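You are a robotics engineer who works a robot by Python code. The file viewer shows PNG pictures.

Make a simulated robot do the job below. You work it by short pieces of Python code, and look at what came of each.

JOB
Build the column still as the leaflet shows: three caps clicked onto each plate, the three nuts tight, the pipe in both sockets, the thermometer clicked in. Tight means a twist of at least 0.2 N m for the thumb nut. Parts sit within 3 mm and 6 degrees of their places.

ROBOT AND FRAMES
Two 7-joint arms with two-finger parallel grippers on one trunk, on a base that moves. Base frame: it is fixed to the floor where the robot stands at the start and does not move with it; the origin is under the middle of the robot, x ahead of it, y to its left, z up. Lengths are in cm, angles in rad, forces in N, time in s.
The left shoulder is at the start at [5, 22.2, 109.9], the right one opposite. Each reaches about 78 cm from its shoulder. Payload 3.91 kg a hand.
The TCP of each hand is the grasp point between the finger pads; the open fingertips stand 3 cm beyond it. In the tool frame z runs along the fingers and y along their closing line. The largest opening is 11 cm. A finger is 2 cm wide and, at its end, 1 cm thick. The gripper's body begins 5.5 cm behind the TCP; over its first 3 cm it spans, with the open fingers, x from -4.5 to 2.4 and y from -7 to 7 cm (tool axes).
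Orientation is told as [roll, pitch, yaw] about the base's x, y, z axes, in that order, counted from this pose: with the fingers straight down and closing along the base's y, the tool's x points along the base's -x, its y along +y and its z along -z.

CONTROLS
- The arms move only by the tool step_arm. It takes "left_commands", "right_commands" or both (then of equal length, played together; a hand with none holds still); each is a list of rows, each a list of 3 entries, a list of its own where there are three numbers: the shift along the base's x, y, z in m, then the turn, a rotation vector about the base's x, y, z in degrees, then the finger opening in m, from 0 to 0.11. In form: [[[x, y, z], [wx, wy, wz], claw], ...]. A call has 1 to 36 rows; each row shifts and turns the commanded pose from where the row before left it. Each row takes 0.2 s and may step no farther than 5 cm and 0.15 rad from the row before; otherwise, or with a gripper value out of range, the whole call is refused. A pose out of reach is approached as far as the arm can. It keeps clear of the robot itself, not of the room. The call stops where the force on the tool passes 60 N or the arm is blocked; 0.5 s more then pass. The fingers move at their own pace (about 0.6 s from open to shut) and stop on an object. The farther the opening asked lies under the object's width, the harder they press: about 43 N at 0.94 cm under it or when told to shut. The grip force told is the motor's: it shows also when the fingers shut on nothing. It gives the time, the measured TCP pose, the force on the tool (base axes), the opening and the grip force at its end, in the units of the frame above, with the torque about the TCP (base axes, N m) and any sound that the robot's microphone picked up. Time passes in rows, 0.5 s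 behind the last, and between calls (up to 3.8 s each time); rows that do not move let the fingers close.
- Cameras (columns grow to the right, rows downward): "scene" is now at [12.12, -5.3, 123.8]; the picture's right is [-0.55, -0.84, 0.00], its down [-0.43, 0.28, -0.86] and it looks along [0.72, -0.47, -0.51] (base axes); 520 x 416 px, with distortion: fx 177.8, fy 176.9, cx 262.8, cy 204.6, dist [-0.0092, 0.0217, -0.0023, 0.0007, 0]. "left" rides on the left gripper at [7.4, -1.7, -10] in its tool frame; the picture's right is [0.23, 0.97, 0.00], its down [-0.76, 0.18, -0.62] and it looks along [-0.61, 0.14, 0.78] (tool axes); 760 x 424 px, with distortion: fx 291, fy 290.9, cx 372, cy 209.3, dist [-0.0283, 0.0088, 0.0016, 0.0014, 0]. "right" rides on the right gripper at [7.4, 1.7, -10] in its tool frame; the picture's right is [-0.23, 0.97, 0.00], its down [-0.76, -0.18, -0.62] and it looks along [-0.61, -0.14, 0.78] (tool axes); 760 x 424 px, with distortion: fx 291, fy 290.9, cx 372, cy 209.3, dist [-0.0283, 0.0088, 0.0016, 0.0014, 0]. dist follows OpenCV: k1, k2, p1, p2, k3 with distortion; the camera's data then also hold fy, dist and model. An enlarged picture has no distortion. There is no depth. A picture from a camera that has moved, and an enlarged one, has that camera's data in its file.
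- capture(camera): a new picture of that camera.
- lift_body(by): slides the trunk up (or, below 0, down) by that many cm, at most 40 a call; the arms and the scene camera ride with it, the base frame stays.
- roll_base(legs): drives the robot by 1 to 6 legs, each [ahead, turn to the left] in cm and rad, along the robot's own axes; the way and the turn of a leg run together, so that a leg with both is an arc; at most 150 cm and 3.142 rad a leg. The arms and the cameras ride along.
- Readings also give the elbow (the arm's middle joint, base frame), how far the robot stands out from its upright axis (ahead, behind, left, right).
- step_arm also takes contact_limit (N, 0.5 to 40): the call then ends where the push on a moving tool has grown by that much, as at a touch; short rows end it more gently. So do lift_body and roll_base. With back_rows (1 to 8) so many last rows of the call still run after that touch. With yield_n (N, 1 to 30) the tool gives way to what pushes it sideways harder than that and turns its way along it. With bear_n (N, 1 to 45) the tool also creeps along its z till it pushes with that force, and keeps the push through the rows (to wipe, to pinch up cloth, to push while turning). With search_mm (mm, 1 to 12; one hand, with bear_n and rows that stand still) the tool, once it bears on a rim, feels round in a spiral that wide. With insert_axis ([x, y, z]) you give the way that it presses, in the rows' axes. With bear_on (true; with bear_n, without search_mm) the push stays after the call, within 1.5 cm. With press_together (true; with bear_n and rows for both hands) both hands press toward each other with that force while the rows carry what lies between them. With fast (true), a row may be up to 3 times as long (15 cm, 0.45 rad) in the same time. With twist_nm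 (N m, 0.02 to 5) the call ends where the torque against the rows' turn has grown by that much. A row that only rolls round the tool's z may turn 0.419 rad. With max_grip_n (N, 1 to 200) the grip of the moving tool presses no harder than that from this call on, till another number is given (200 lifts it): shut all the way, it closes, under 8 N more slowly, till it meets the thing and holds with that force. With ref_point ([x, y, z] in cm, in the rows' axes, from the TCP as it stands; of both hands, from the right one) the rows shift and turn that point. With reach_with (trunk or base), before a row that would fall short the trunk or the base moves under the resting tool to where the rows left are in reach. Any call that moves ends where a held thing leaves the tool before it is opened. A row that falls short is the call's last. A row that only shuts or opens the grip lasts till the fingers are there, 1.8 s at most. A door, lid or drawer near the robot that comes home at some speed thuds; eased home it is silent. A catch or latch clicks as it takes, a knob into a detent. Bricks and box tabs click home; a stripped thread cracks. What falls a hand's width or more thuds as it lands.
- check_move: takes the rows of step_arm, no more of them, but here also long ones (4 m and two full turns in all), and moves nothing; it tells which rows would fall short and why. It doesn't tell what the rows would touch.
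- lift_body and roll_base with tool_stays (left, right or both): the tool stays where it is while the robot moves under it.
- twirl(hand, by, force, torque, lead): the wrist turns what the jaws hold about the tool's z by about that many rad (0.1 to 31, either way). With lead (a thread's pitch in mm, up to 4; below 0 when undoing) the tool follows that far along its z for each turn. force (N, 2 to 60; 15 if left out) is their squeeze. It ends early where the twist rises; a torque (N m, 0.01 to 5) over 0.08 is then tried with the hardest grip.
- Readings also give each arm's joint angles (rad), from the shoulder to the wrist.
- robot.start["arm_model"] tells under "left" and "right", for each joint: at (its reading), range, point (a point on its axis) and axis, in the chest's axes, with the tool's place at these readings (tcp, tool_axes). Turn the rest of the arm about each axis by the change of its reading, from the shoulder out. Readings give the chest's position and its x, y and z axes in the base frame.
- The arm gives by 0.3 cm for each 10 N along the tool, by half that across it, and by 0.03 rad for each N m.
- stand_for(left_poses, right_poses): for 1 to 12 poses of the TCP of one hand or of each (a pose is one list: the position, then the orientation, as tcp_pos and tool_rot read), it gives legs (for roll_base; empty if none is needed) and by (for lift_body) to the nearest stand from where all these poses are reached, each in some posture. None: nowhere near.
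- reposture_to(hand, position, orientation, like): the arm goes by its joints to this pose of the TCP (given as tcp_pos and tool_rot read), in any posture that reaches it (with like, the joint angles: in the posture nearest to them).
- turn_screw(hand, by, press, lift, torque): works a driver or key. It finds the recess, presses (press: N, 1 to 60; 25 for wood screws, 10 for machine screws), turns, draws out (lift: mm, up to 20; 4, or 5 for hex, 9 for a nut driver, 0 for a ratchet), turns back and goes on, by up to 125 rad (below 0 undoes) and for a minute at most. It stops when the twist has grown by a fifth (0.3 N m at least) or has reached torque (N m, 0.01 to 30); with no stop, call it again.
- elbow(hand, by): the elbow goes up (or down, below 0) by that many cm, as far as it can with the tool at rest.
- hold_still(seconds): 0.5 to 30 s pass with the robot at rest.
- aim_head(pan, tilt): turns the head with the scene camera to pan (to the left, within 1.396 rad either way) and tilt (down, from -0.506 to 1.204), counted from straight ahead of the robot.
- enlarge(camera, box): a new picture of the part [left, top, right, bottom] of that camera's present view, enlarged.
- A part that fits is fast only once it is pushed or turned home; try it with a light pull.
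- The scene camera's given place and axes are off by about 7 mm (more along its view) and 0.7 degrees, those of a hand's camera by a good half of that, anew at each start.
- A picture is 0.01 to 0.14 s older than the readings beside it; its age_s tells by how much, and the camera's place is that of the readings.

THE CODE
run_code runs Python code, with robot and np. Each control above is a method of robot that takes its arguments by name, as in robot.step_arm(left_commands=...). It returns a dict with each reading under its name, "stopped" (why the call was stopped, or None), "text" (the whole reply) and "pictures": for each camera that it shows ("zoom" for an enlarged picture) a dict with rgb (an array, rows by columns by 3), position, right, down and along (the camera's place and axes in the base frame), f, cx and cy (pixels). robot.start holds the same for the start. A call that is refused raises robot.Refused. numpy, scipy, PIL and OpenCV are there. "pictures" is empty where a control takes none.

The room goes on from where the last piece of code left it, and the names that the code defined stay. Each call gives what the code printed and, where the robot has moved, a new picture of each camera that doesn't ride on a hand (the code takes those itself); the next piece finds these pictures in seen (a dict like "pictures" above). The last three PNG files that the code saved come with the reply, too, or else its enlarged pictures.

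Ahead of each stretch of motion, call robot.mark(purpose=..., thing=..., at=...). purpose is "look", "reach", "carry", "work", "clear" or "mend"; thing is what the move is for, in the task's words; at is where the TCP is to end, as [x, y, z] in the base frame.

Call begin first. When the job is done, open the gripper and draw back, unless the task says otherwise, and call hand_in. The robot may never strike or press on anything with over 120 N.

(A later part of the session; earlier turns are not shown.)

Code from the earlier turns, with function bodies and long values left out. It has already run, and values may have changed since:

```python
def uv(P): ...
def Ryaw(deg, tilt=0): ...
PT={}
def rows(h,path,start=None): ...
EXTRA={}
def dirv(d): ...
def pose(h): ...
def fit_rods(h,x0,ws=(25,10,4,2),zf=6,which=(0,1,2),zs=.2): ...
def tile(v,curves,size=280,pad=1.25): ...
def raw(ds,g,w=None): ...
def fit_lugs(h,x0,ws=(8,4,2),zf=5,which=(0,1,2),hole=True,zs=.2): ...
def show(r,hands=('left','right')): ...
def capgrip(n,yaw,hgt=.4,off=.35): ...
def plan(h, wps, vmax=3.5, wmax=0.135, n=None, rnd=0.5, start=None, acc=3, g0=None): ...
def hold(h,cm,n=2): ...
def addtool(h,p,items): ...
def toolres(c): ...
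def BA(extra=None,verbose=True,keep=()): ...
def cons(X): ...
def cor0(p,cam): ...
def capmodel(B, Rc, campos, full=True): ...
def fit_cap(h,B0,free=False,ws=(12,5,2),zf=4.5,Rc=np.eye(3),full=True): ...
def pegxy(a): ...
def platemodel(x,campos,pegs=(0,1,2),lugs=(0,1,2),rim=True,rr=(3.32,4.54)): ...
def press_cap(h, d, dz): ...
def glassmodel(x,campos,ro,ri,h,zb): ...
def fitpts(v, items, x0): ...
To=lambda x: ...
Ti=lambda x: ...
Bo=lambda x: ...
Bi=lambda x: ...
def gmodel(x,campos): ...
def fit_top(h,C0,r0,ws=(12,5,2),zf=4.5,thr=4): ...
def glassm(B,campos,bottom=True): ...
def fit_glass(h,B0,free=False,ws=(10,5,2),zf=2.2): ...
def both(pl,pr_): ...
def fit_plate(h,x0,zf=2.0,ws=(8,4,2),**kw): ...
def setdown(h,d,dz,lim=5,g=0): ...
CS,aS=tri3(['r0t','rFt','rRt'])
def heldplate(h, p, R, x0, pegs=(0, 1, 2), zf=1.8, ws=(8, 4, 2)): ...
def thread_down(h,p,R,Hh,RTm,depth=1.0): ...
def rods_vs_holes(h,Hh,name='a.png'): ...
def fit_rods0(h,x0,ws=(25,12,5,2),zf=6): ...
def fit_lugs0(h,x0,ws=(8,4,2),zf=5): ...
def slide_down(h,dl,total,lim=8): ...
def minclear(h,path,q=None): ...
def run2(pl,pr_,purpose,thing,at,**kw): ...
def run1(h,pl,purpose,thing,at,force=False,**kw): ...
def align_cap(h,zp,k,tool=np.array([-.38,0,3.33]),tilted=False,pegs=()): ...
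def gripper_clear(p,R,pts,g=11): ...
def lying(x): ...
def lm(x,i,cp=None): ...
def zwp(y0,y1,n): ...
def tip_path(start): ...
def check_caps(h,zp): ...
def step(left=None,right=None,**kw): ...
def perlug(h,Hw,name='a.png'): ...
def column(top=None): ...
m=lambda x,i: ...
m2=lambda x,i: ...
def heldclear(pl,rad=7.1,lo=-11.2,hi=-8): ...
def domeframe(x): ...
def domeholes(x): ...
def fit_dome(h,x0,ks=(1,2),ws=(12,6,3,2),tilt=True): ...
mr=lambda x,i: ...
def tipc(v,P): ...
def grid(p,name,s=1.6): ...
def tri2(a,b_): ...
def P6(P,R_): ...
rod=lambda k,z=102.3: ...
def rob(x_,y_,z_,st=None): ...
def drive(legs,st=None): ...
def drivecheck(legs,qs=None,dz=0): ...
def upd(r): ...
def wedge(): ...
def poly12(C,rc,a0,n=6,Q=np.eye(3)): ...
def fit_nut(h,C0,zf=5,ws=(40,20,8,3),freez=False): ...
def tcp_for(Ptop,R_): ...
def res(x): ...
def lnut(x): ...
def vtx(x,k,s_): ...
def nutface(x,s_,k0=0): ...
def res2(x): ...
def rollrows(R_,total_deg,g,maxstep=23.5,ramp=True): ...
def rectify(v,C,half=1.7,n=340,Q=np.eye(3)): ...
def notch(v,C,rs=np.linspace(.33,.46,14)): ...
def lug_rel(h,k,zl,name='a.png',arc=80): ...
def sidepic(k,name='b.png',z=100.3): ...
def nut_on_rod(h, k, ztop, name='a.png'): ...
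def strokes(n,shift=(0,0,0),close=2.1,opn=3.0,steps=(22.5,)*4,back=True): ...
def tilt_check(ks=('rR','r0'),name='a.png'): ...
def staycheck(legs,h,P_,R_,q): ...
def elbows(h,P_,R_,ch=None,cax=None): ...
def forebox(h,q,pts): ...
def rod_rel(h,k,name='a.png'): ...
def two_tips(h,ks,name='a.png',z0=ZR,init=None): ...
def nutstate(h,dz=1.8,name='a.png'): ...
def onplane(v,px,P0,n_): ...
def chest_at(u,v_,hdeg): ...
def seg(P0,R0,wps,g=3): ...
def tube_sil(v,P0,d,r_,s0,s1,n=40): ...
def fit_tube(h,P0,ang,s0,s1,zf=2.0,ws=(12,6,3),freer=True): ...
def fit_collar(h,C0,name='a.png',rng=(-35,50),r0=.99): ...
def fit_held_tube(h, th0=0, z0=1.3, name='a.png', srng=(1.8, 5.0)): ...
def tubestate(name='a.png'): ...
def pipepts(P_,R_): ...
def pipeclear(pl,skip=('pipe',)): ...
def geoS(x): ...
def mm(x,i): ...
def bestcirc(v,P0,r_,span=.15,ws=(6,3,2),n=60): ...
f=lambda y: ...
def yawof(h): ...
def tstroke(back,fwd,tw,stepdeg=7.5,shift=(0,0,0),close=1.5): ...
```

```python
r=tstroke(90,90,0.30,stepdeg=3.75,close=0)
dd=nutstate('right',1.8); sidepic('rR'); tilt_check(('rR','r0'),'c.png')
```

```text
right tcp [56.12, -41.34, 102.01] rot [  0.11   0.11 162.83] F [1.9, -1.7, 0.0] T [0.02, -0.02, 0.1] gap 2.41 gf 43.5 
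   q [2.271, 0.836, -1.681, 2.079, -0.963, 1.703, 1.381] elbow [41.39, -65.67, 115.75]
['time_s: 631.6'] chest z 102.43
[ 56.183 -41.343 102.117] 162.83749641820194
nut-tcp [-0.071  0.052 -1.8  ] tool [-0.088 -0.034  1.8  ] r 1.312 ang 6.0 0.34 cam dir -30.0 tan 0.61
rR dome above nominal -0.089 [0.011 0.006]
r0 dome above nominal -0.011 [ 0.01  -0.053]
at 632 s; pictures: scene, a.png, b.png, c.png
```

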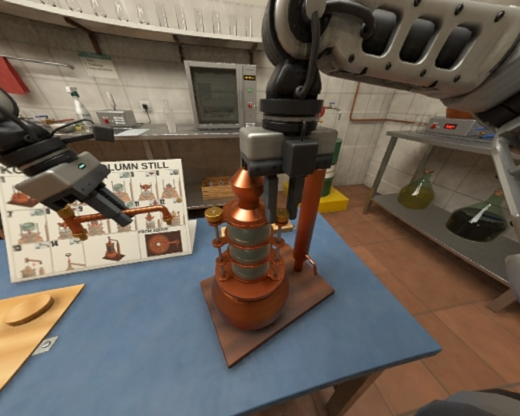

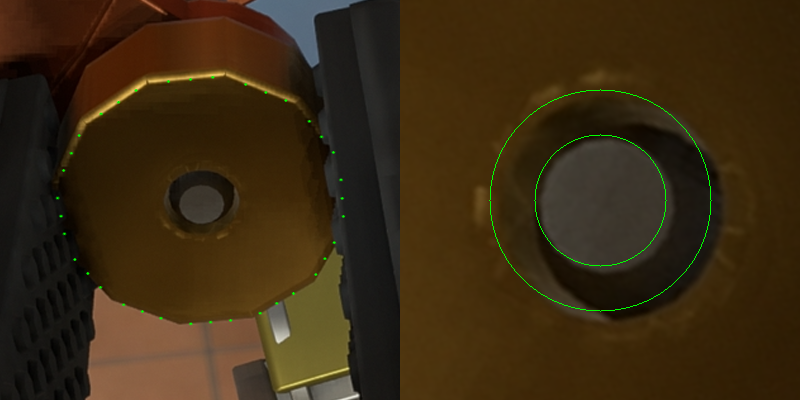

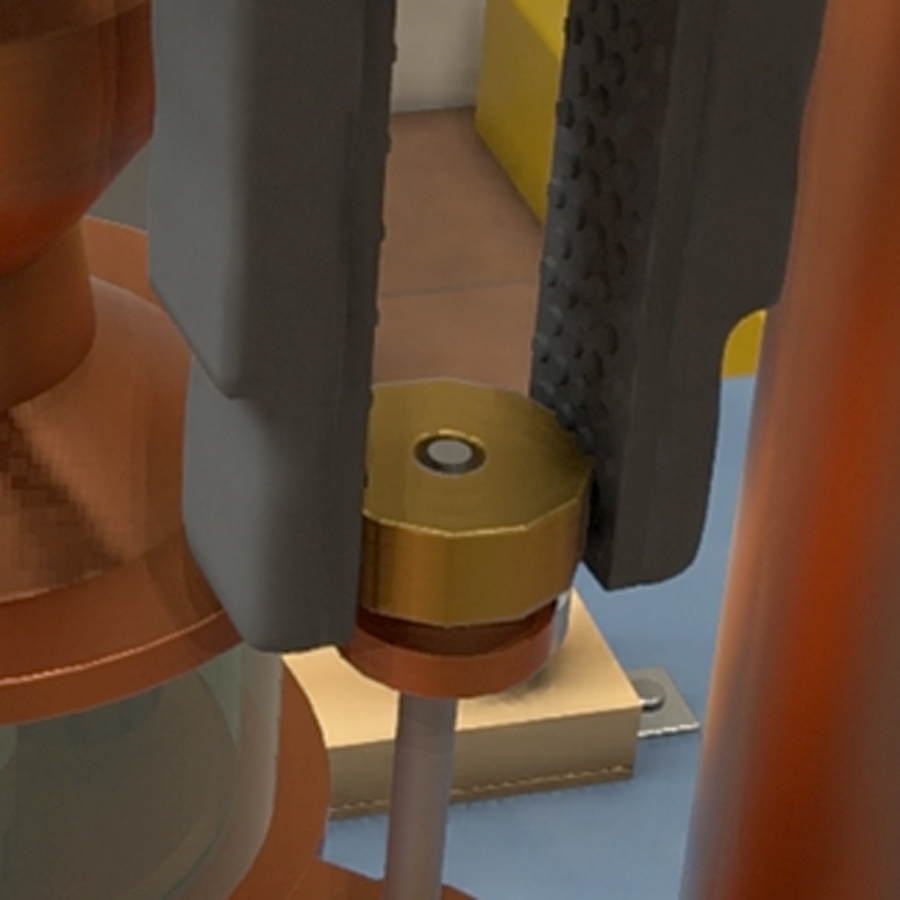

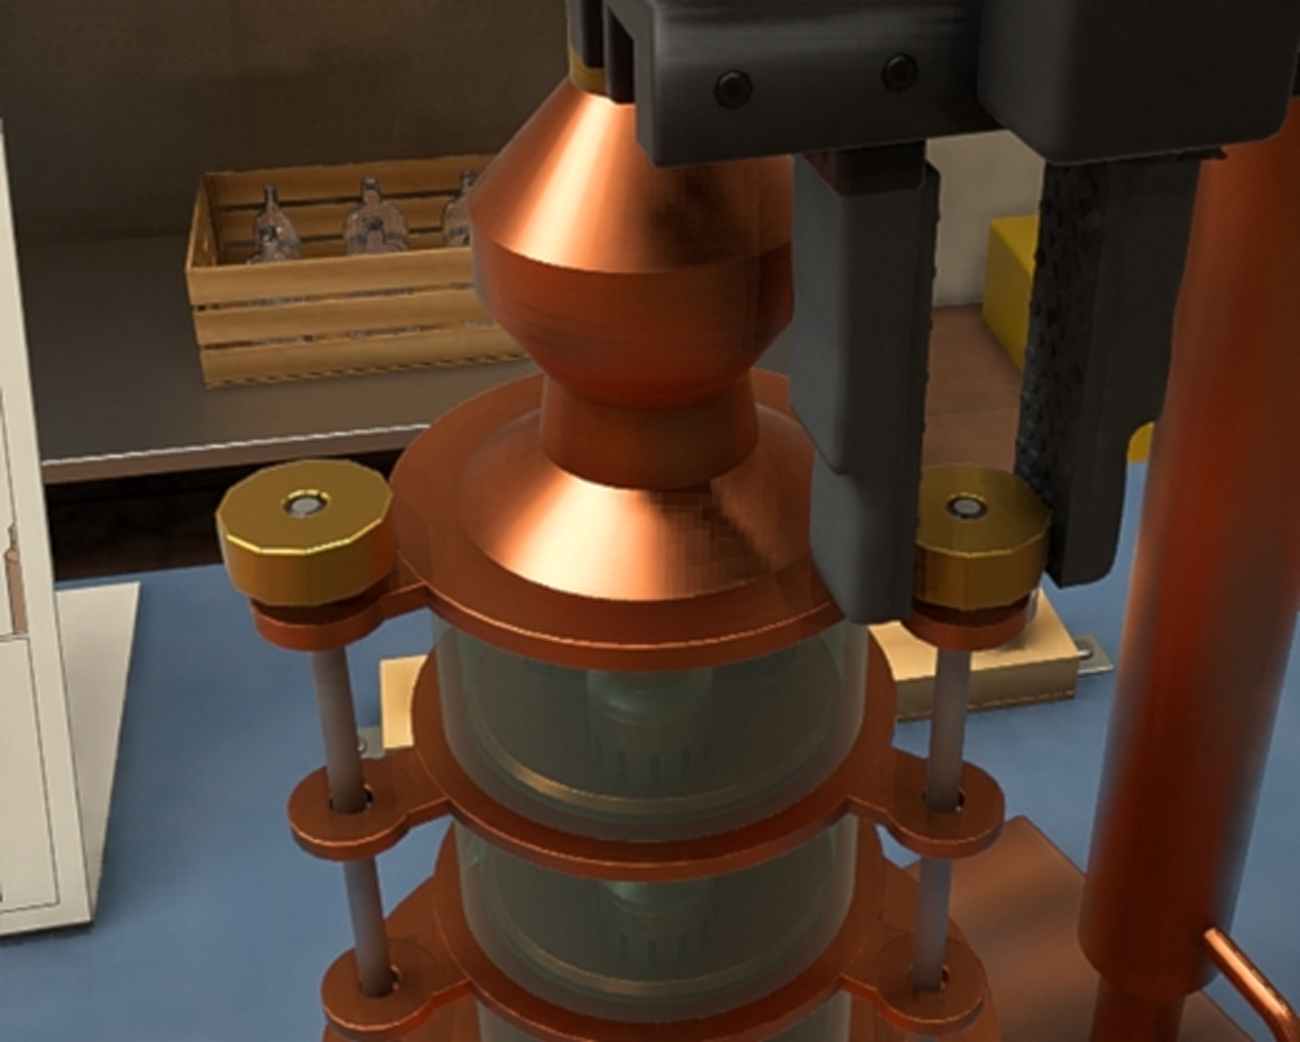

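```python
print(EXTRA.keys() if isinstance(EXTRA,dict) else EXTRA)
def arcpath(k0,k1,y1,via=None,z1=105.4,rad=6.4):
    p,R=pose('right'); y0=yawof('right') if via is None else via
    a0=np.degrees(np.arctan2(*(PT[k0+'t'][:2]-np.array(CS[:2]))[::-1])); a1=np.degrees(np.arctan2(*(PT[k1+'t'][:2]-np.array(CS[:2]))[::-1]))
    da=(a1-a0+180)%360-180
    wps=[(p+[0,0,3.3],R,3.0,1.6)]
    for f in (.25,.5,.75):
        wps.append((np.r_[np.array(CS[:2])+(rad+.3)*dirv(a0+da*f)[:2],z1+.5],Ryaw(y0+(y1-y0)*f,0),3.0+.2*f,2.6))
    wps.append((np.r_[PT[k1+'t'][:2]+[-.05,-.03],z1],Ryaw(y1,0),3.2,2.6))
    return plan('right',wps,g0=3.0)
pl=arcpath('rR','r0',130.6)
print(minclear('right',pl)); rw=[[[0,0,0],[0,0,0],0.030]]+rows('right',pl); print(len(rw),robot.check_move(right_commands=rw)['text'])
```

```text
dict_keys(['pot', 'board', 'therm', 'dome', 'pegs', 'nut0', 'nutF', 'lefthand'])
right 11 {('rods', 'fing'): (1.1, 0), ('dome', 'body'): (0.9, 0), ('dome', 'fing'): (0.4, 0), ('nut0', 'fing'): (2.4, 10)} q [ 2.346  0.453 -1.769  1.732 -0.866  1.627  1.913] elbow [ 46.435 -56.878 121.479]
False
12 every row is in reach
at 632 s; pictures: scene
```

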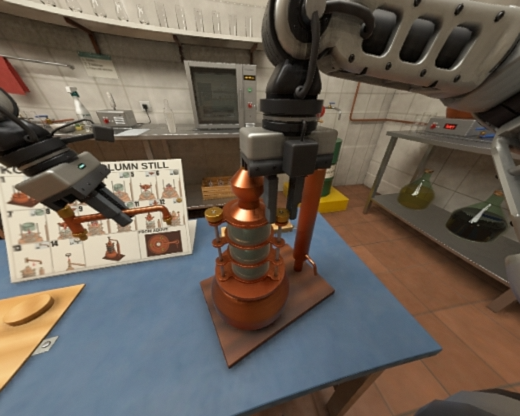

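```python
print(minclear('right',pl[3:]))
robot.mark(purpose='reach',thing='thumb nut on the left rod',at=[62.0,-32.75,105.4])
r=step(right=rw); show(r,('right',)); p,R=pose('right'); print(p,yawof('right'))
dd=nutstate('right',p[2]-100.4); tilt_check(('rR','r0'),'c.png')
```

```text
right 8 {('rods', 'fing'): (2.0, 0), ('dome', 'fing'): (0.6, 7), ('nut0', 'fing'): (2.4, 7)} q [ 2.346  0.453 -1.768  1.732 -0.866  1.628  1.913] elbow [ 46.441 -56.881 121.471]
False
right tcp [61.76, -32.69, 105.1] rot [ -0.29   0.17 130.69] F [0.1, 0.1, -0.5] T [0.0, 0.01, 0.02] gap 3.23 gf 0.1 
   q [2.34, 0.457, -1.765, 1.745, -0.874, 1.621, 1.922] elbow [46.29, -56.92, 121.5]
['time_s: 634.7'] chest z 102.44
[ 61.738 -32.766 105.309] 130.67138235717402
nut-tcp [ 0.147 -0.069 -4.909] tool [ 0.131 -0.052  4.91 ] r 1.325 ang 23.0 0.16 cam dir -63.0 tan 0.47
rR dome above nominal -0.051 [0.004 0.001]
r0 dome above nominal 0.026 [ 0.013 -0.042]
at 635 s; pictures: scene, a.png, c.png
```

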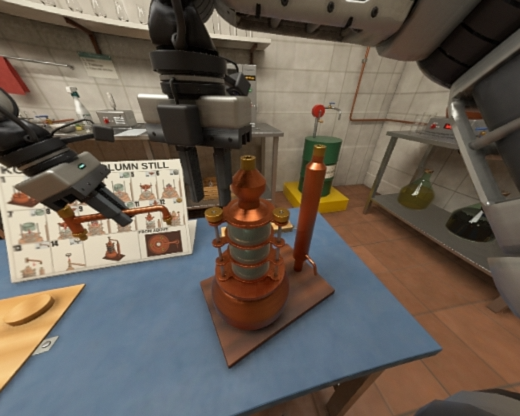

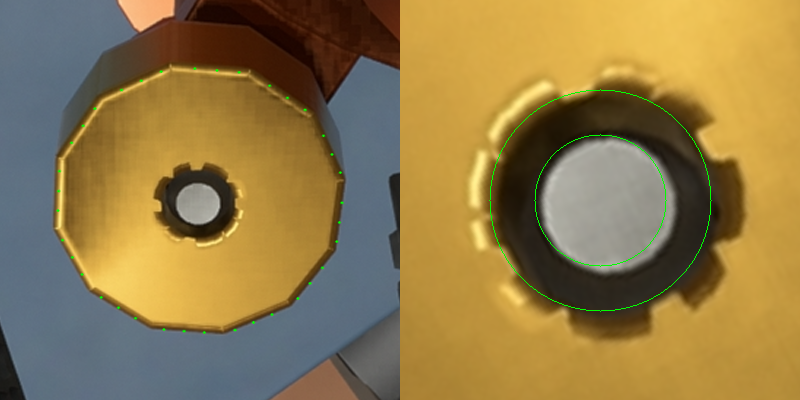

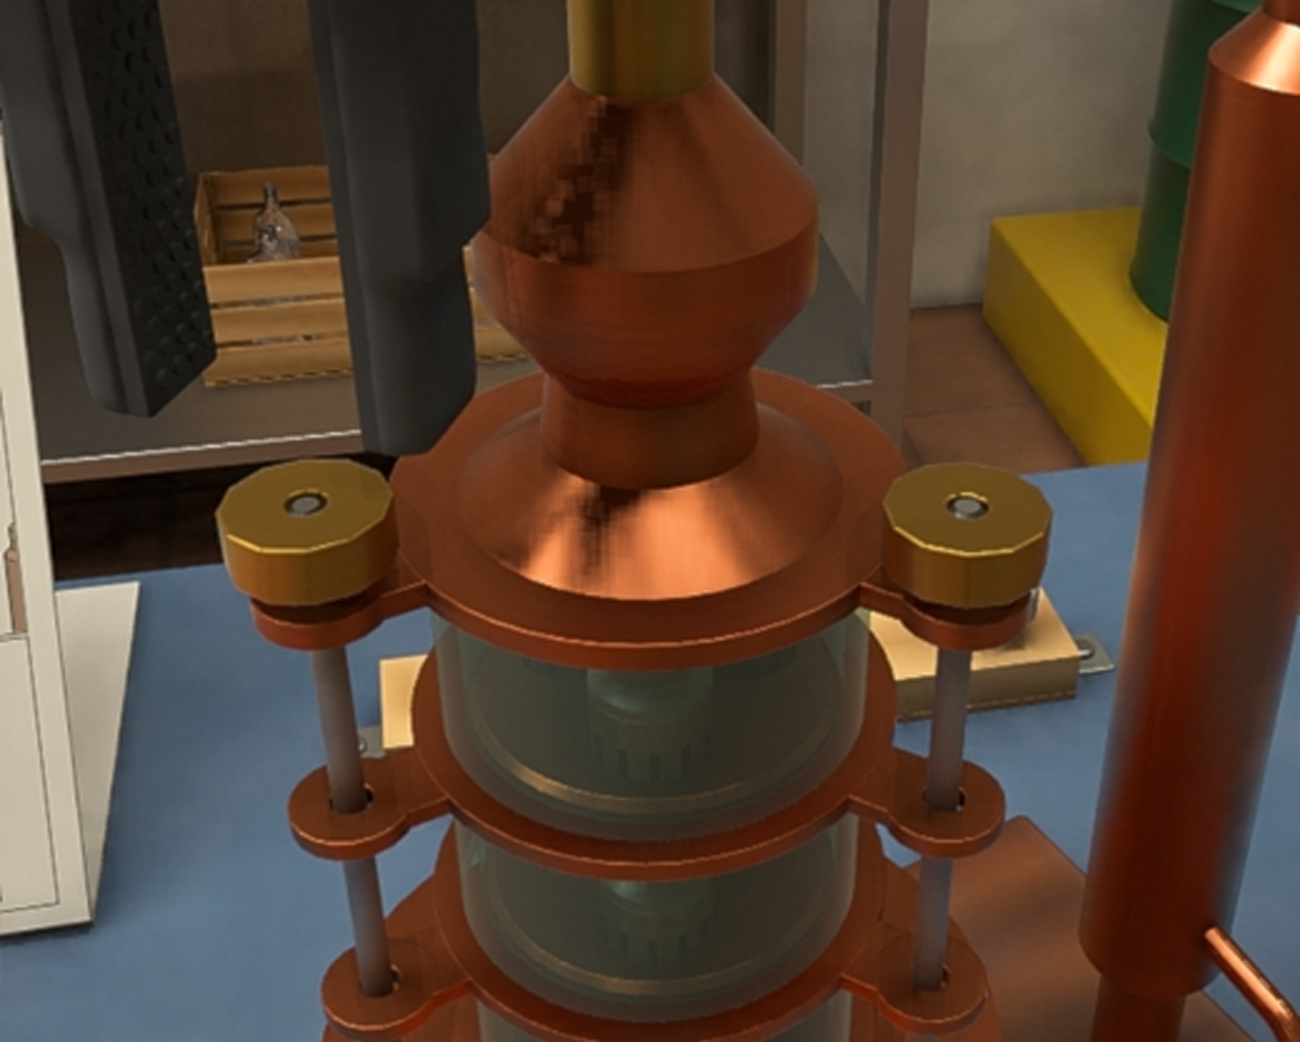

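```python
d=np.array([0.15,-0.07,102.1-p[2]])
robot.mark(purpose='work',thing='thumb nut on the left rod',at=[61.9,-32.8,102.1])
rw=raw([d*np.array([.7,.7,.25]),d*np.array([.3,.3,.4]),d*np.array([0,0,.25]),d*np.array([0,0,.1])],3.1)+[[[0,0,0],[0,0,0],0.015]]+[[[0,0,0],[0,0,-7.5],0.015]]*6
r=step(right=rw,twist_nm=0.3); show(r,('right',)); print(pose('right')[0],yawof('right'))
dd=nutstate('right',1.75)
```

```text
right tcp [62.08, -33.0, 102.05] rot [-0.17  0.   85.54] F [-0.6, 0.3, 0.7] T [0.01, -0.03, 0.08] gap 2.42 gf 38.5 
   q [2.423, 0.442, -1.944, 1.812, -0.826, 1.464, 2.649] elbow [45.33, -56.28, 122.73]
['time_s: 637.8'] chest z 102.41
[ 62.07  -32.862 102.218] 85.65615060975709
nut-tcp [ 0.051  0.039 -1.75 ] tool [-0.039 -0.045  1.75 ] r 1.301 ang 14.4 0.49 cam dir -107.0 tan 0.61
at 638 s; pictures: scene, a.png
```

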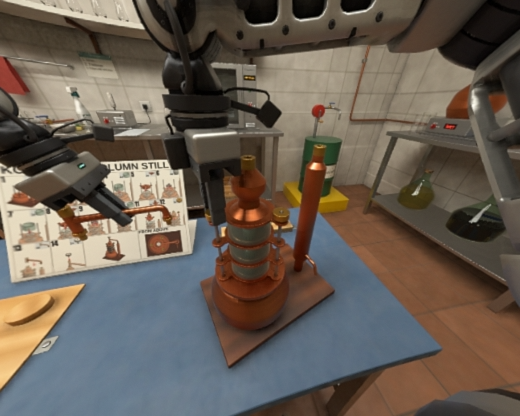

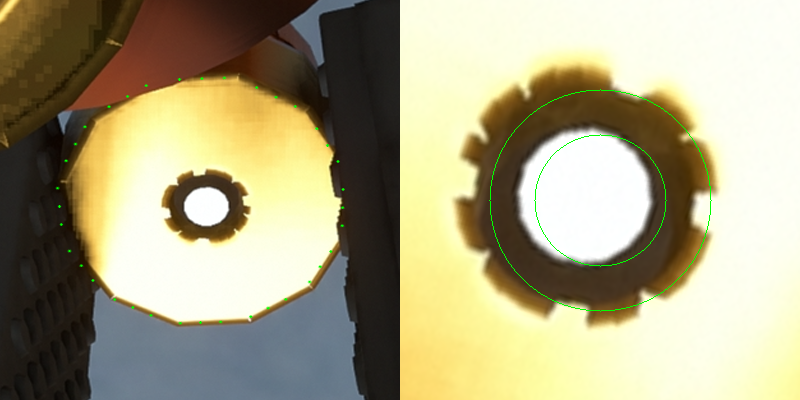

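```python
def tstrokes(n,ang,tw,stepdeg=7.5,close=1.5,shift=(0,0,0),first_back=None):
    rw=[]
    for i in range(n):
        b=ang if (i or first_back is None) else first_back
        nb=int(np.ceil(b/23.9)); rw+=[[[0,0,0],[0,0,0],0.030]]+[[[float(s)/100/nb if i==0 else 0 for s in shift],[0,0,b/nb],0.030]]*nb
        nf=int(np.ceil(ang/stepdeg)); rw+=[[[0,0,0],[0,0,0],close/100]]+[[[0,0,0],[0,0,-ang/nf],close/100]]*nf
    r=step(right=rw,twist_nm=tw); show(r,('right',)); print(pose('right')[0],yawof('right'))
    return r
for i in range(2):
    r=tstrokes(2,45,0.3,shift=(0,0,-0.025))
    if r['stopped'] or r['right_wrist_torque'][2]>0.25: break
dd=nutstate('right',1.75)
```

```text
right tcp [62.16, -32.94, 102.07] rot [-0.17 -0.17 85.49] F [0.2, 0.3, 1.2] T [-0.03, -0.02, 0.12] gap 2.41 gf 39.0 
   q [2.416, 0.443, -1.934, 1.812, -0.831, 1.466, 2.658] elbow [45.37, -56.45, 122.52]
['time_s: 643.8'] chest z 102.41
[ 62.156 -32.89  102.182] 85.5162694625016
right tcp [62.04, -32.95, 102.07] rot [-0.23  0.11 85.43] F [-0.4, 0.8, -0.2] T [-0.02, -0.01, 0.12] gap 2.41 gf 38.4 
   q [2.423, 0.438, -1.943, 1.812, -0.829, 1.464, 2.655] elbow [45.59, -56.48, 123.17]
['time_s: 649.8'] chest z 102.38
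[ 62.09  -32.925 102.095] 85.52122201536565
nut-tcp [-0.021  0.041 -1.75 ] tool [-0.04   0.033  1.75 ] r 1.305 ang 18.9 0.37 cam dir -107.0 tan 0.61
at 650 s; pictures: scene, a.png
```

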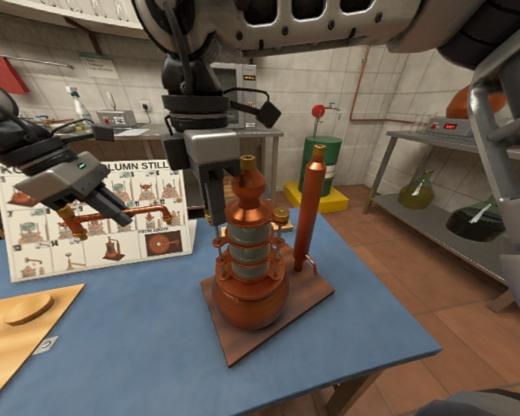

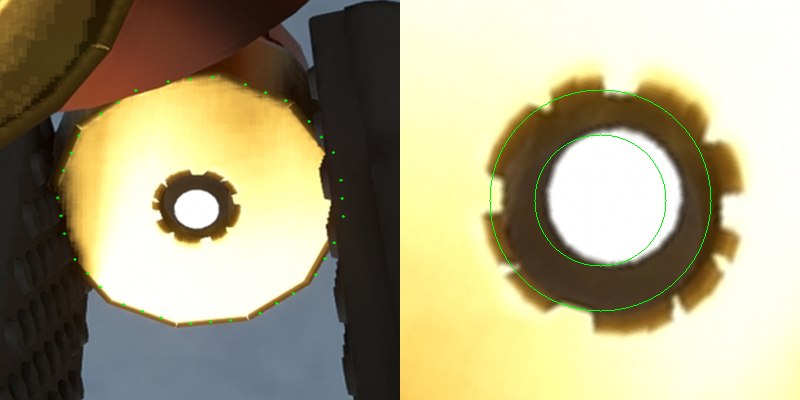

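```python
r=tstrokes(2,45,0.2,shift=(0,0,-0.025))
dd=nutstate('right',1.75); sidepic('rR'); tilt_check(('rR',),'c.png')
```

```text
right tcp [62.03, -32.66, 102.08] rot [ -0.11  -0.06 115.28] F [0.7, 0.0, -0.5] T [-0.03, 0.1, -0.02] gap 2.42 gf 39.3 
   q [2.339, 0.463, -1.841, 1.81, -0.892, 1.525, 2.189] elbow [46.64, -57.15, 120.99]
['time_s: 652.5', 'stopped in row 8 (right hand): the torque grew by the amount asked; the commanded pose is now the measured one'] chest z 102.34
[ 62.093 -32.868 102.208] 115.34218928776644
nut-tcp [-0.018 -0.031 -1.75 ] tool [0.021 0.034 1.75 ] r 1.309 ang 5.4 0.38 cam dir -77.0 tan 0.61
rR dome above nominal -0.072 [ 0.007 -0.   ]
at 653 s; pictures: scene, a.png, b.png, c.png
```

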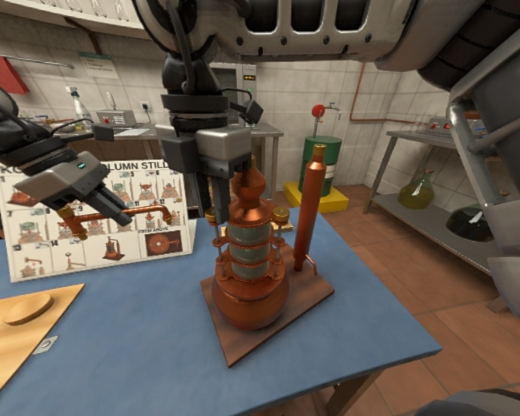

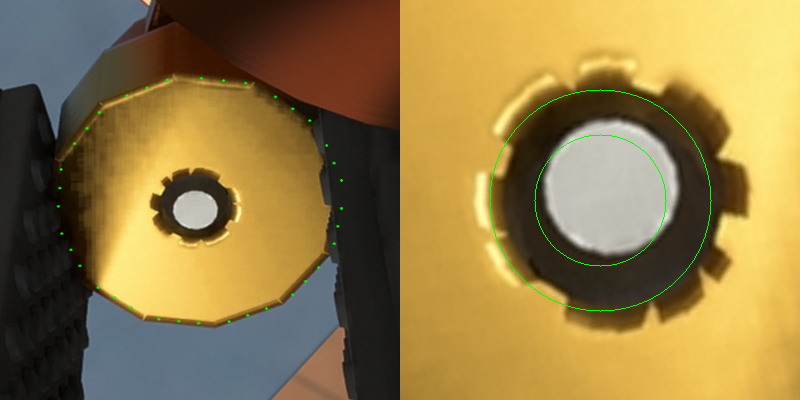

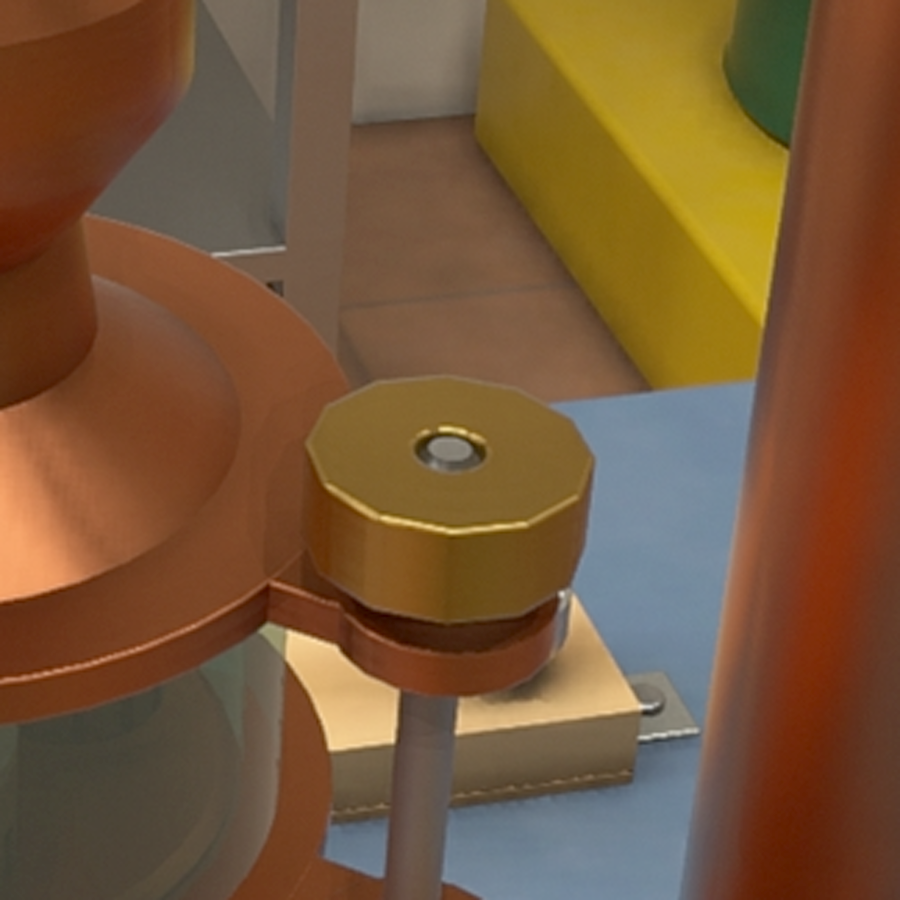

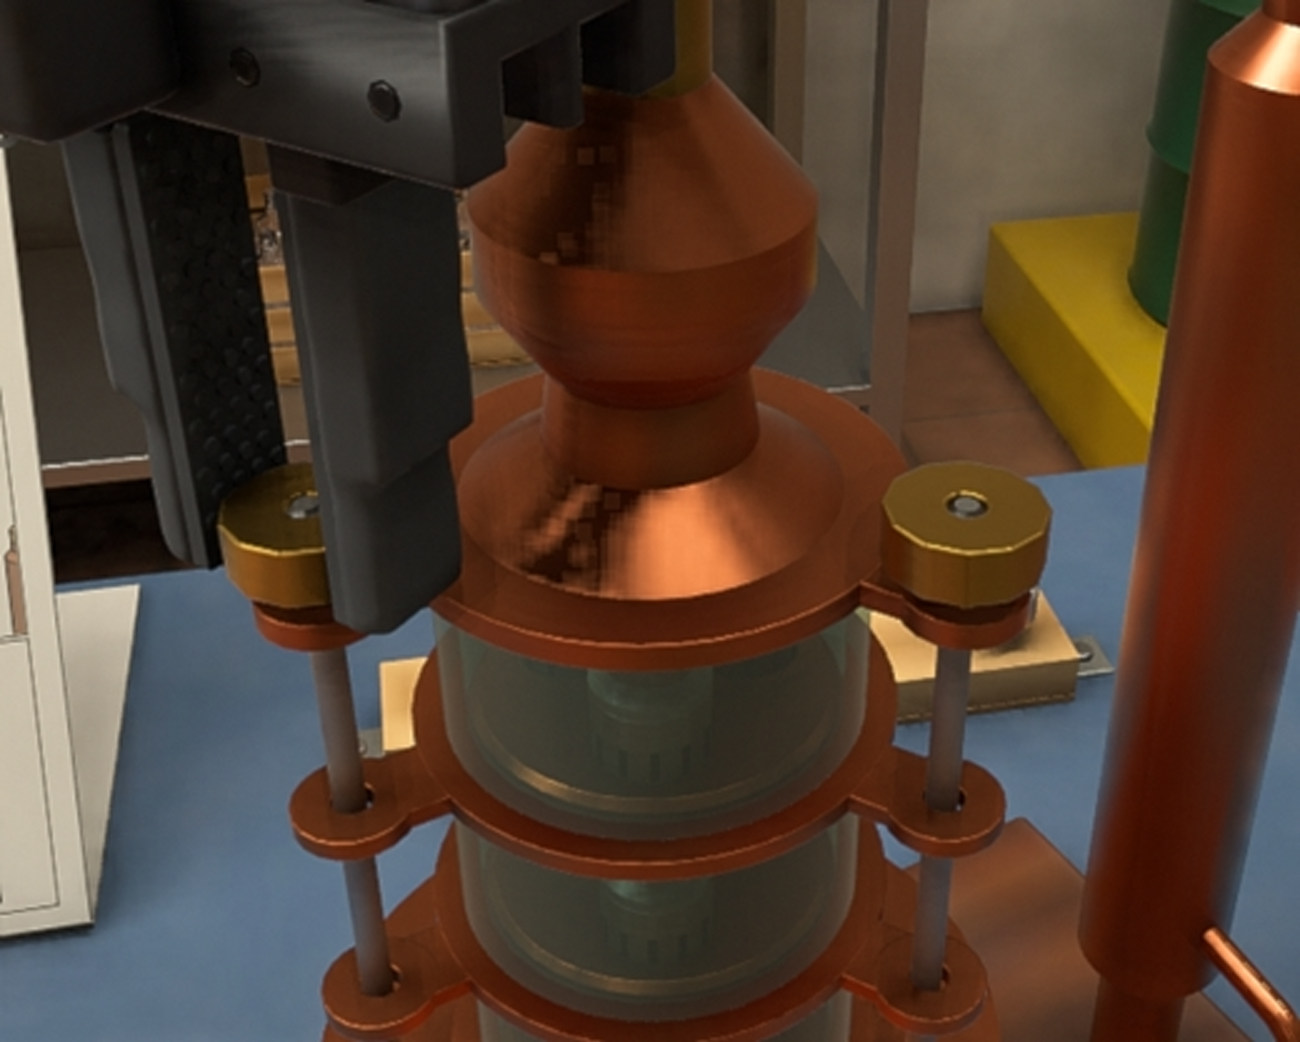

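```python
rw=[[[0,0,0],[0,0,-(yawof('right')-85.6)/6],0.015]]*6
for i in range(2):
    rw+=[[[0,0,0],[0,0,0],0.030]]+[[[0,0,0],[0,0,22.5],0.030]]*2+[[[0,0,0],[0,0,0],0.015]]+[[[0,0,0],[0,0,-5],0.015]]*9
r=step(right=rw,twist_nm=0.3); show(r,('right',)); print(pose('right')[0],yawof('right'))
dd=nutstate('right',1.75); tilt_check(('rR',),'c.png')
```

```text
right tcp [62.03, -32.65, 102.08] rot [ -0.11  -0.06 114.36] F [0.0, -0.7, 0.8] T [0.0, 0.03, 0.07] gap 2.44 gf 39.7 
   q [2.339, 0.463, -1.841, 1.81, -0.892, 1.525, 2.203] elbow [46.49, -57.16, 120.8]
['time_s: 653.3', 'stopped in row 2 (right hand): the torque grew by the amount asked; the commanded pose is now the measured one'] chest z 102.34
[ 62.085 -32.737 102.176] 114.4676412314173
nut-tcp [ 0.004 -0.086 -1.75 ] tool [0.08  0.036 1.75 ] r 1.338 ang 5.5 0.44 cam dir -78.0 tan 0.6
rR dome above nominal 0.0 [ 0.009 -0.006]
at 653 s; pictures: scene, a.png, c.png
```

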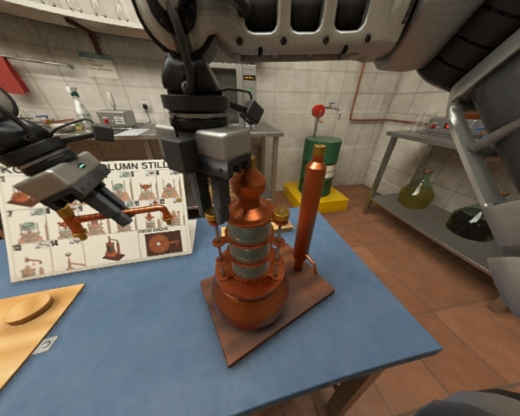

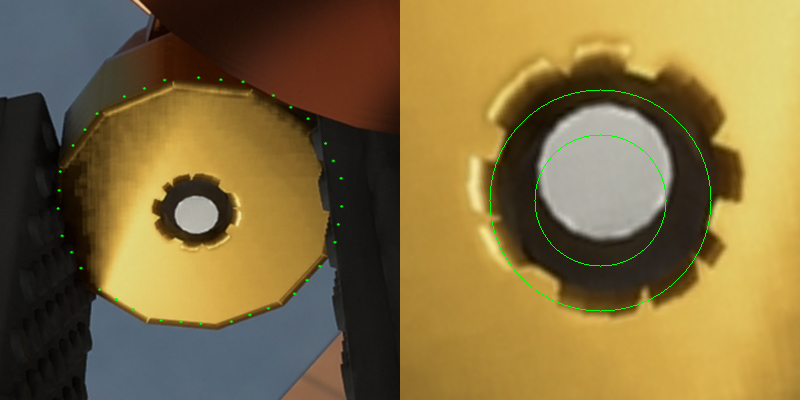

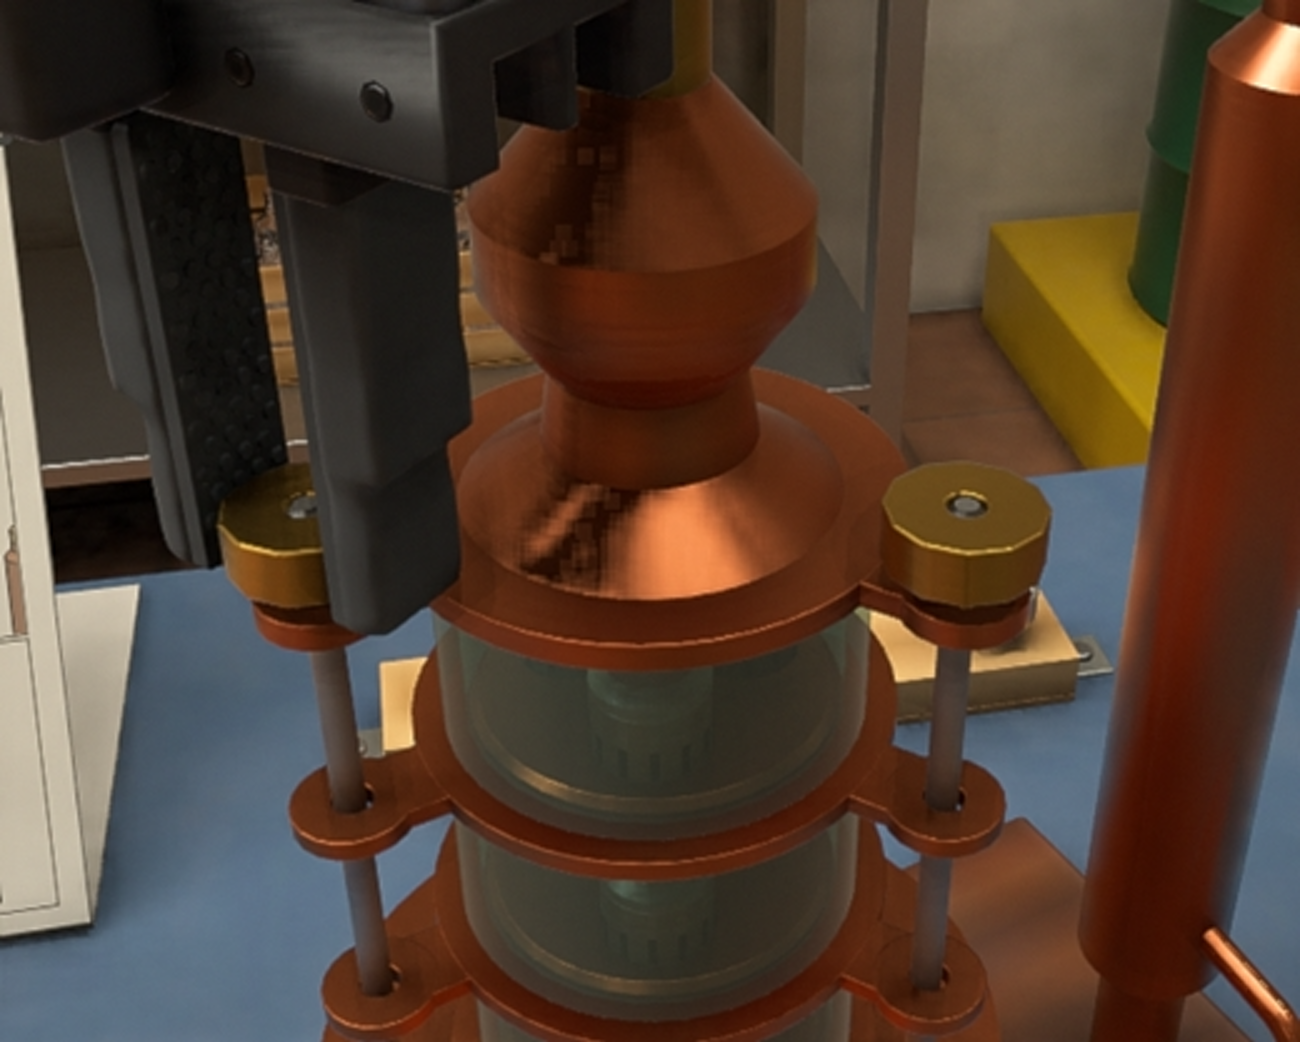

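```python
rw=[[[0,0,0],[0,0,-0.3],0.015]]*2+[[[0,0,0],[0,0,0],0.015]]*3
r=step(right=rw); show(r,('right',)); print(pose('right')[0],yawof('right'))
dd=nutstate('right',1.75)
```

```text
right tcp [62.03, -32.65, 102.08] rot [ -0.11  -0.06 114.48] F [-0.1, -0.2, 0.6] T [-0.01, -0.03, 0.23] gap 2.44 gf 39.2 
   q [2.337, 0.463, -1.841, 1.81, -0.892, 1.525, 2.203] elbow [46.49, -57.16, 120.8]
['time_s: 654.3', 'left_mean force: [0.03, -0.3, -1.09]', 'right_mean force: [-0.24, 0.07, -0.33]'] chest z 102.34
[ 62.089 -32.739 102.175] 114.50294743614292
nut-tcp [ 0.002 -0.088 -1.75 ] tool [0.081 0.039 1.75 ] r 1.339 ang 5.4 0.41 cam dir -78.0 tan 0.6
at 654 s; pictures: scene, a.png
```

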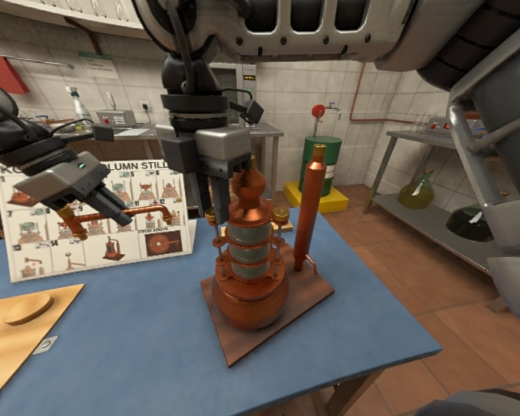

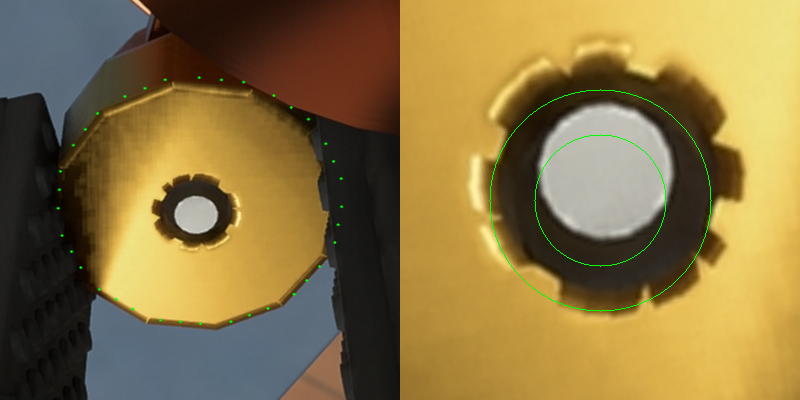

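```python
rw=[[[0,0,0],[0,0,-0.25],0.015]]*2+[[[0,0,0],[0,0,0],0.015]]*3
r=step(right=rw); show(r,('right',)); print(pose('right')[0],yawof('right'))
dd=nutstate('right',1.75)
```

```text
right tcp [62.03, -32.65, 102.08] rot [  0.    -0.06 114.36] F [0.2, 0.0, 0.1] T [-0.01, 0.02, 0.51] gap 2.44 gf 39.4 
   q [2.337, 0.463, -1.841, 1.81, -0.892, 1.527, 2.203] elbow [46.49, -57.16, 120.8]
['time_s: 655.4', 'left_mean force: [-0.04, 0.34, -1.32]', 'right_mean force: [0.09, -0.24, 0.13]'] chest z 102.34
[ 62.088 -32.731 102.184] 114.47232798205765
nut-tcp [-0.009 -0.036 -1.75 ] tool [0.029 0.026 1.75 ] r 1.312 ang 4.6 0.43 cam dir -78.0 tan 0.6
at 655 s; pictures: scene, a.png
```

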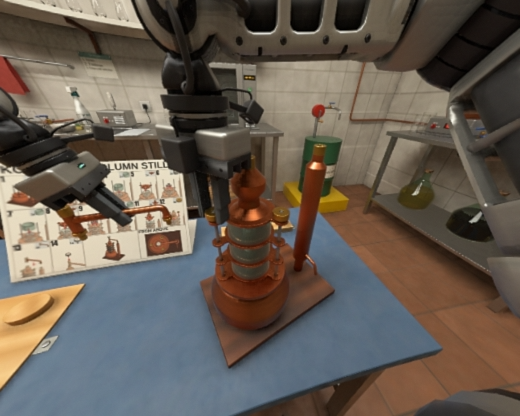

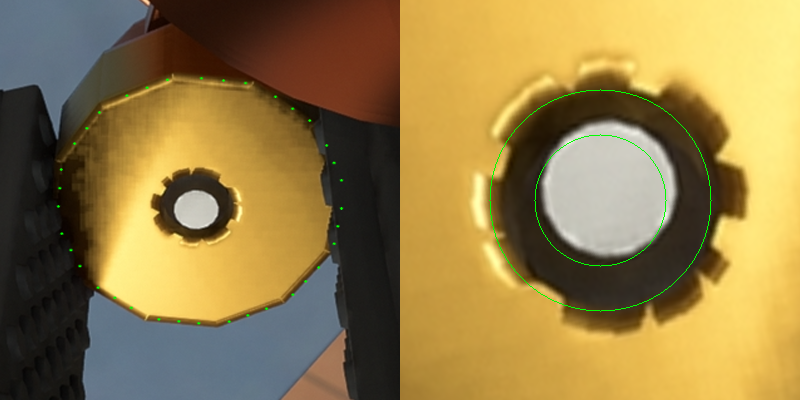

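```python
pl=arcpath('r0','rR',251.5)
print(minclear('right',pl[2:])); rw=[[[0,0,0],[0,0,0],0.030]]+rows('right',pl); t=robot.check_move(right_commands=rw)['text']; print(len(rw),t)
for q_,R_,g_ in pl: print(q_.round(1),round(np.degrees(np.arctan2(-R_[1,0],-R_[0,0]))%360), round(np.hypot(*(q_[:2]-np.array(CS[:2]))),1))
```

```text
right 21 {('rods', 'fing'): (1.6, 0), ('dome', 'body'): (2.7, 0), ('dome', 'fing'): (0.6, 18), ('nut0', 'fing'): (1.5, 0)} q [ 2.038  0.788 -1.306  1.992 -0.989  1.944 -0.064] elbow [ 44.632 -65.171 112.882]
False
24 every row is in reach
[ 62.1 -32.7 102.4] 114 6.0
[ 62.1 -32.7 103.2] 114 6.0
[ 62.1 -32.7 104.5] 114 6.0
[ 61.7 -32.7 105.4] 118 6.0
[ 61.  -32.7 105.6] 125 6.0
[ 60.3 -32.7 105.7] 133 6.2
[ 59.5 -32.7 105.8] 141 6.4
[ 58.8 -32.8 105.9] 148 6.5
[ 58.2 -33.2 105.9] 156 6.5
[ 57.6 -33.6 105.9] 164 6.5
[ 57.  -34.1 105.9] 171 6.5
[ 56.4 -34.7 105.9] 179 6.5
[ 56.  -35.3 105.9] 186 6.5
[ 55.7 -36.  105.9] 194 6.5
[ 55.4 -36.7 105.9] 202 6.5
[ 55.2 -37.4 105.9] 209 6.5
[ 55.1 -38.2 105.9] 217 6.5
[ 55.2 -38.9 105.8] 225 6.4
[ 55.5 -39.6 105.7] 232 6.2
[ 55.7 -40.3 105.6] 240 6.1
[ 56.  -40.9 105.5] 246 6.0
[ 56.1 -41.2 105.4] 250 6.1
[ 56.1 -41.3 105.4] 252 6.1
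at 655 s; pictures: scene
```

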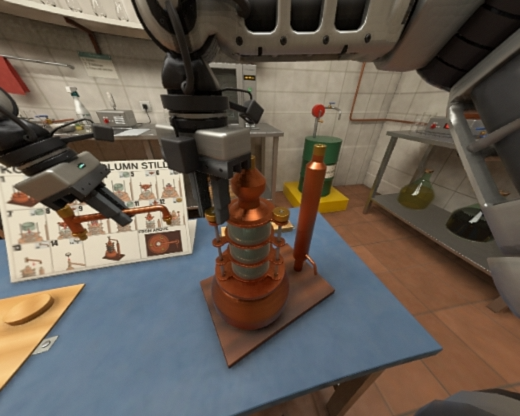

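```python
robot.mark(purpose='reach',thing='third thumb nut',at=[56.14,-41.33,105.4])
r=step(right=rw); show(r,('right',)); p,R=pose('right'); print(p,yawof('right'))
dd=nutstate('right',p[2]-100.32); tilt_check(('rR','r0'),'c.png')
```

```text
right tcp [56.01, -41.41, 105.11] rot [   0.     -0.06 -109.66] F [0.0, 0.2, -0.1] T [-0.01, 0.0, -0.01] gap 3.13 gf 0.1 
   q [2.159, 0.81, -1.456, 2.0, -0.953, 1.868, -0.098] elbow [42.97, -65.47, 114.85]
['time_s: 660.8'] chest z 102.39
[ 56.04  -41.344 105.328] 250.45125746709718
nut-tcp [ 0.098  0.031 -5.008] tool [0.066 0.088 5.008] r 1.315 ang 6.4 0.32 cam dir 58.0 tan 0.48
rR dome above nominal 0.007 [ 0.012 -0.001]
r0 dome above nominal -0.04 [ 0.037 -0.064]
at 661 s; pictures: scene, a.png, c.png
```

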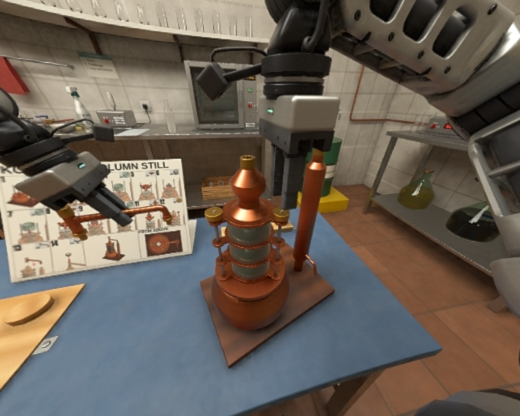

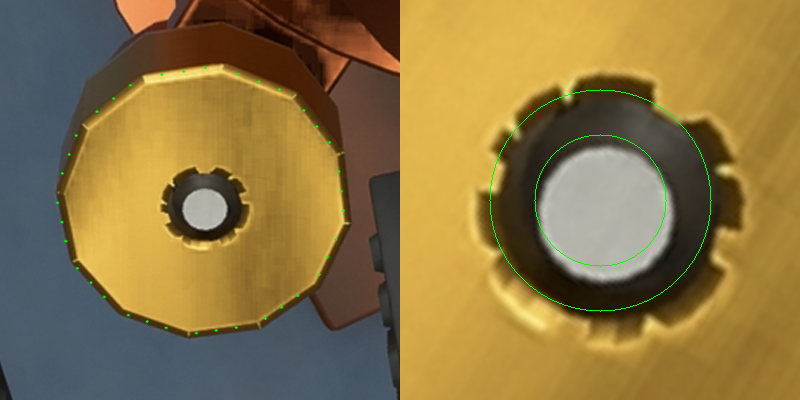

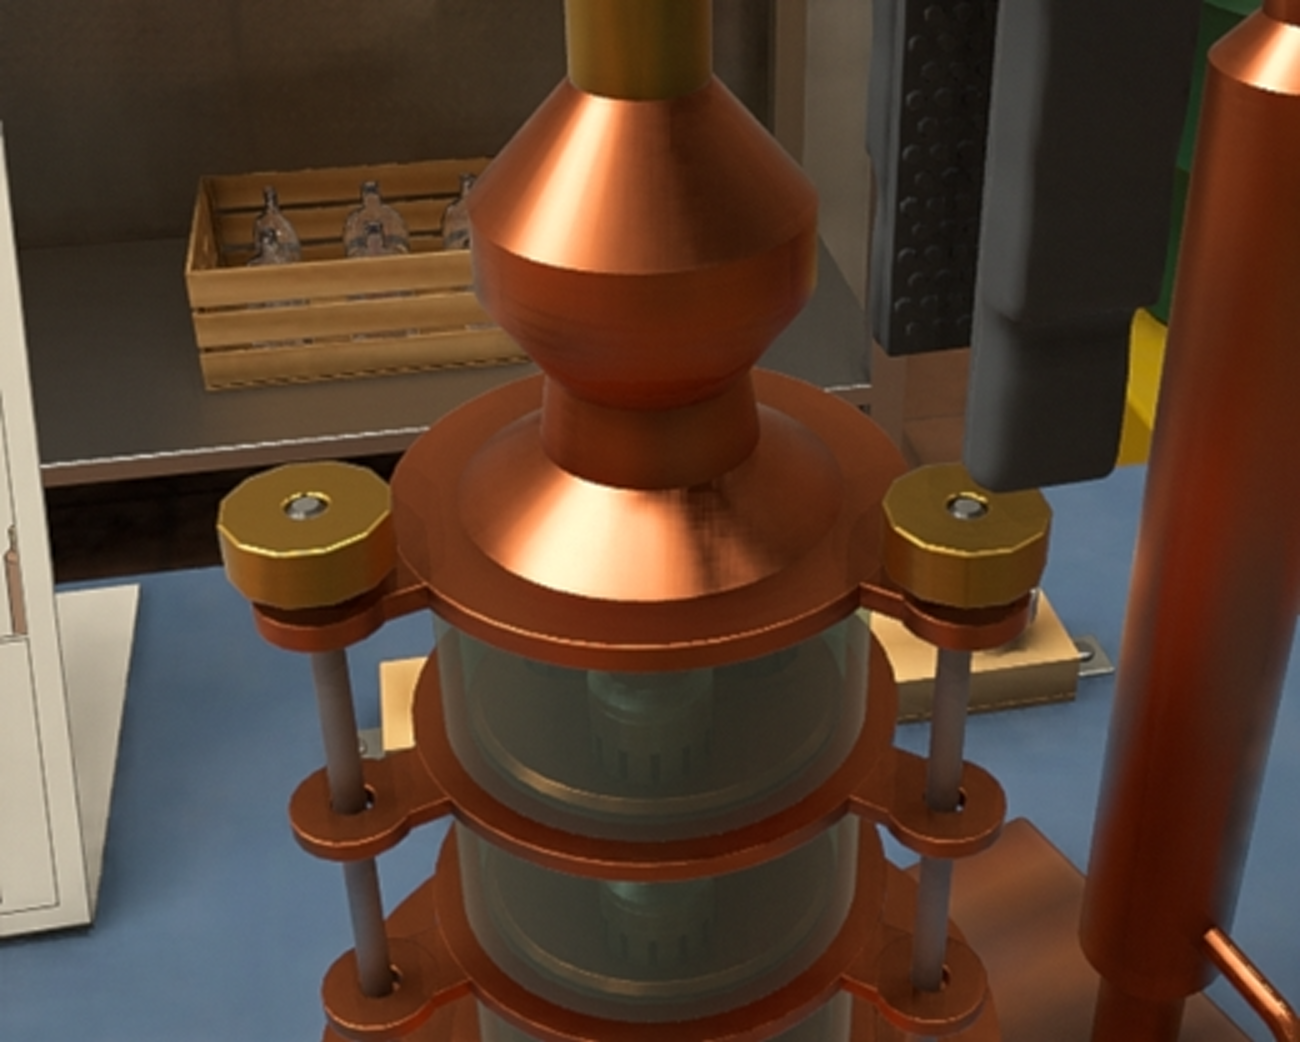

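```python
d=np.array([0.10,0.03,102.1-p[2]])
robot.mark(purpose='work',thing='third thumb nut',at=[56.14,-41.32,102.1])
rw=raw([d*np.array([.7,.7,.25]),d*np.array([.3,.3,.4]),d*np.array([0,0,.25]),d*np.array([0,0,.1])],3.1)+[[[0,0,0],[0,0,0],0.015]]+[[[0,0,0],[0,0,-87.7/26],0.015]]*26
r=step(right=rw,twist_nm=0.25); show(r,('right',)); print(pose('right')[0],yawof('right'))
dd=nutstate('right',1.75)
```

```text
right tcp [56.12, -41.28, 101.88] rot [ -0.11   0.06 163.24] F [-2.9, 0.1, 0.4] T [0.03, -0.02, 0.12] gap 2.41 gf 38.6 
   q [2.297, 0.836, -1.709, 2.075, -0.951, 1.693, 1.358] elbow [41.1, -65.32, 116.55]
['time_s: 668.7'] chest z 102.31
[ 56.183 -41.433 102.046] 163.24183166021595
nut-tcp [ 0.005  0.032 -1.75 ] tool [-0.007 -0.029  1.75 ] r 1.309 ang 8.9 0.3 cam dir -30.0 tan 0.61
at 669 s; pictures: scene, a.png
```

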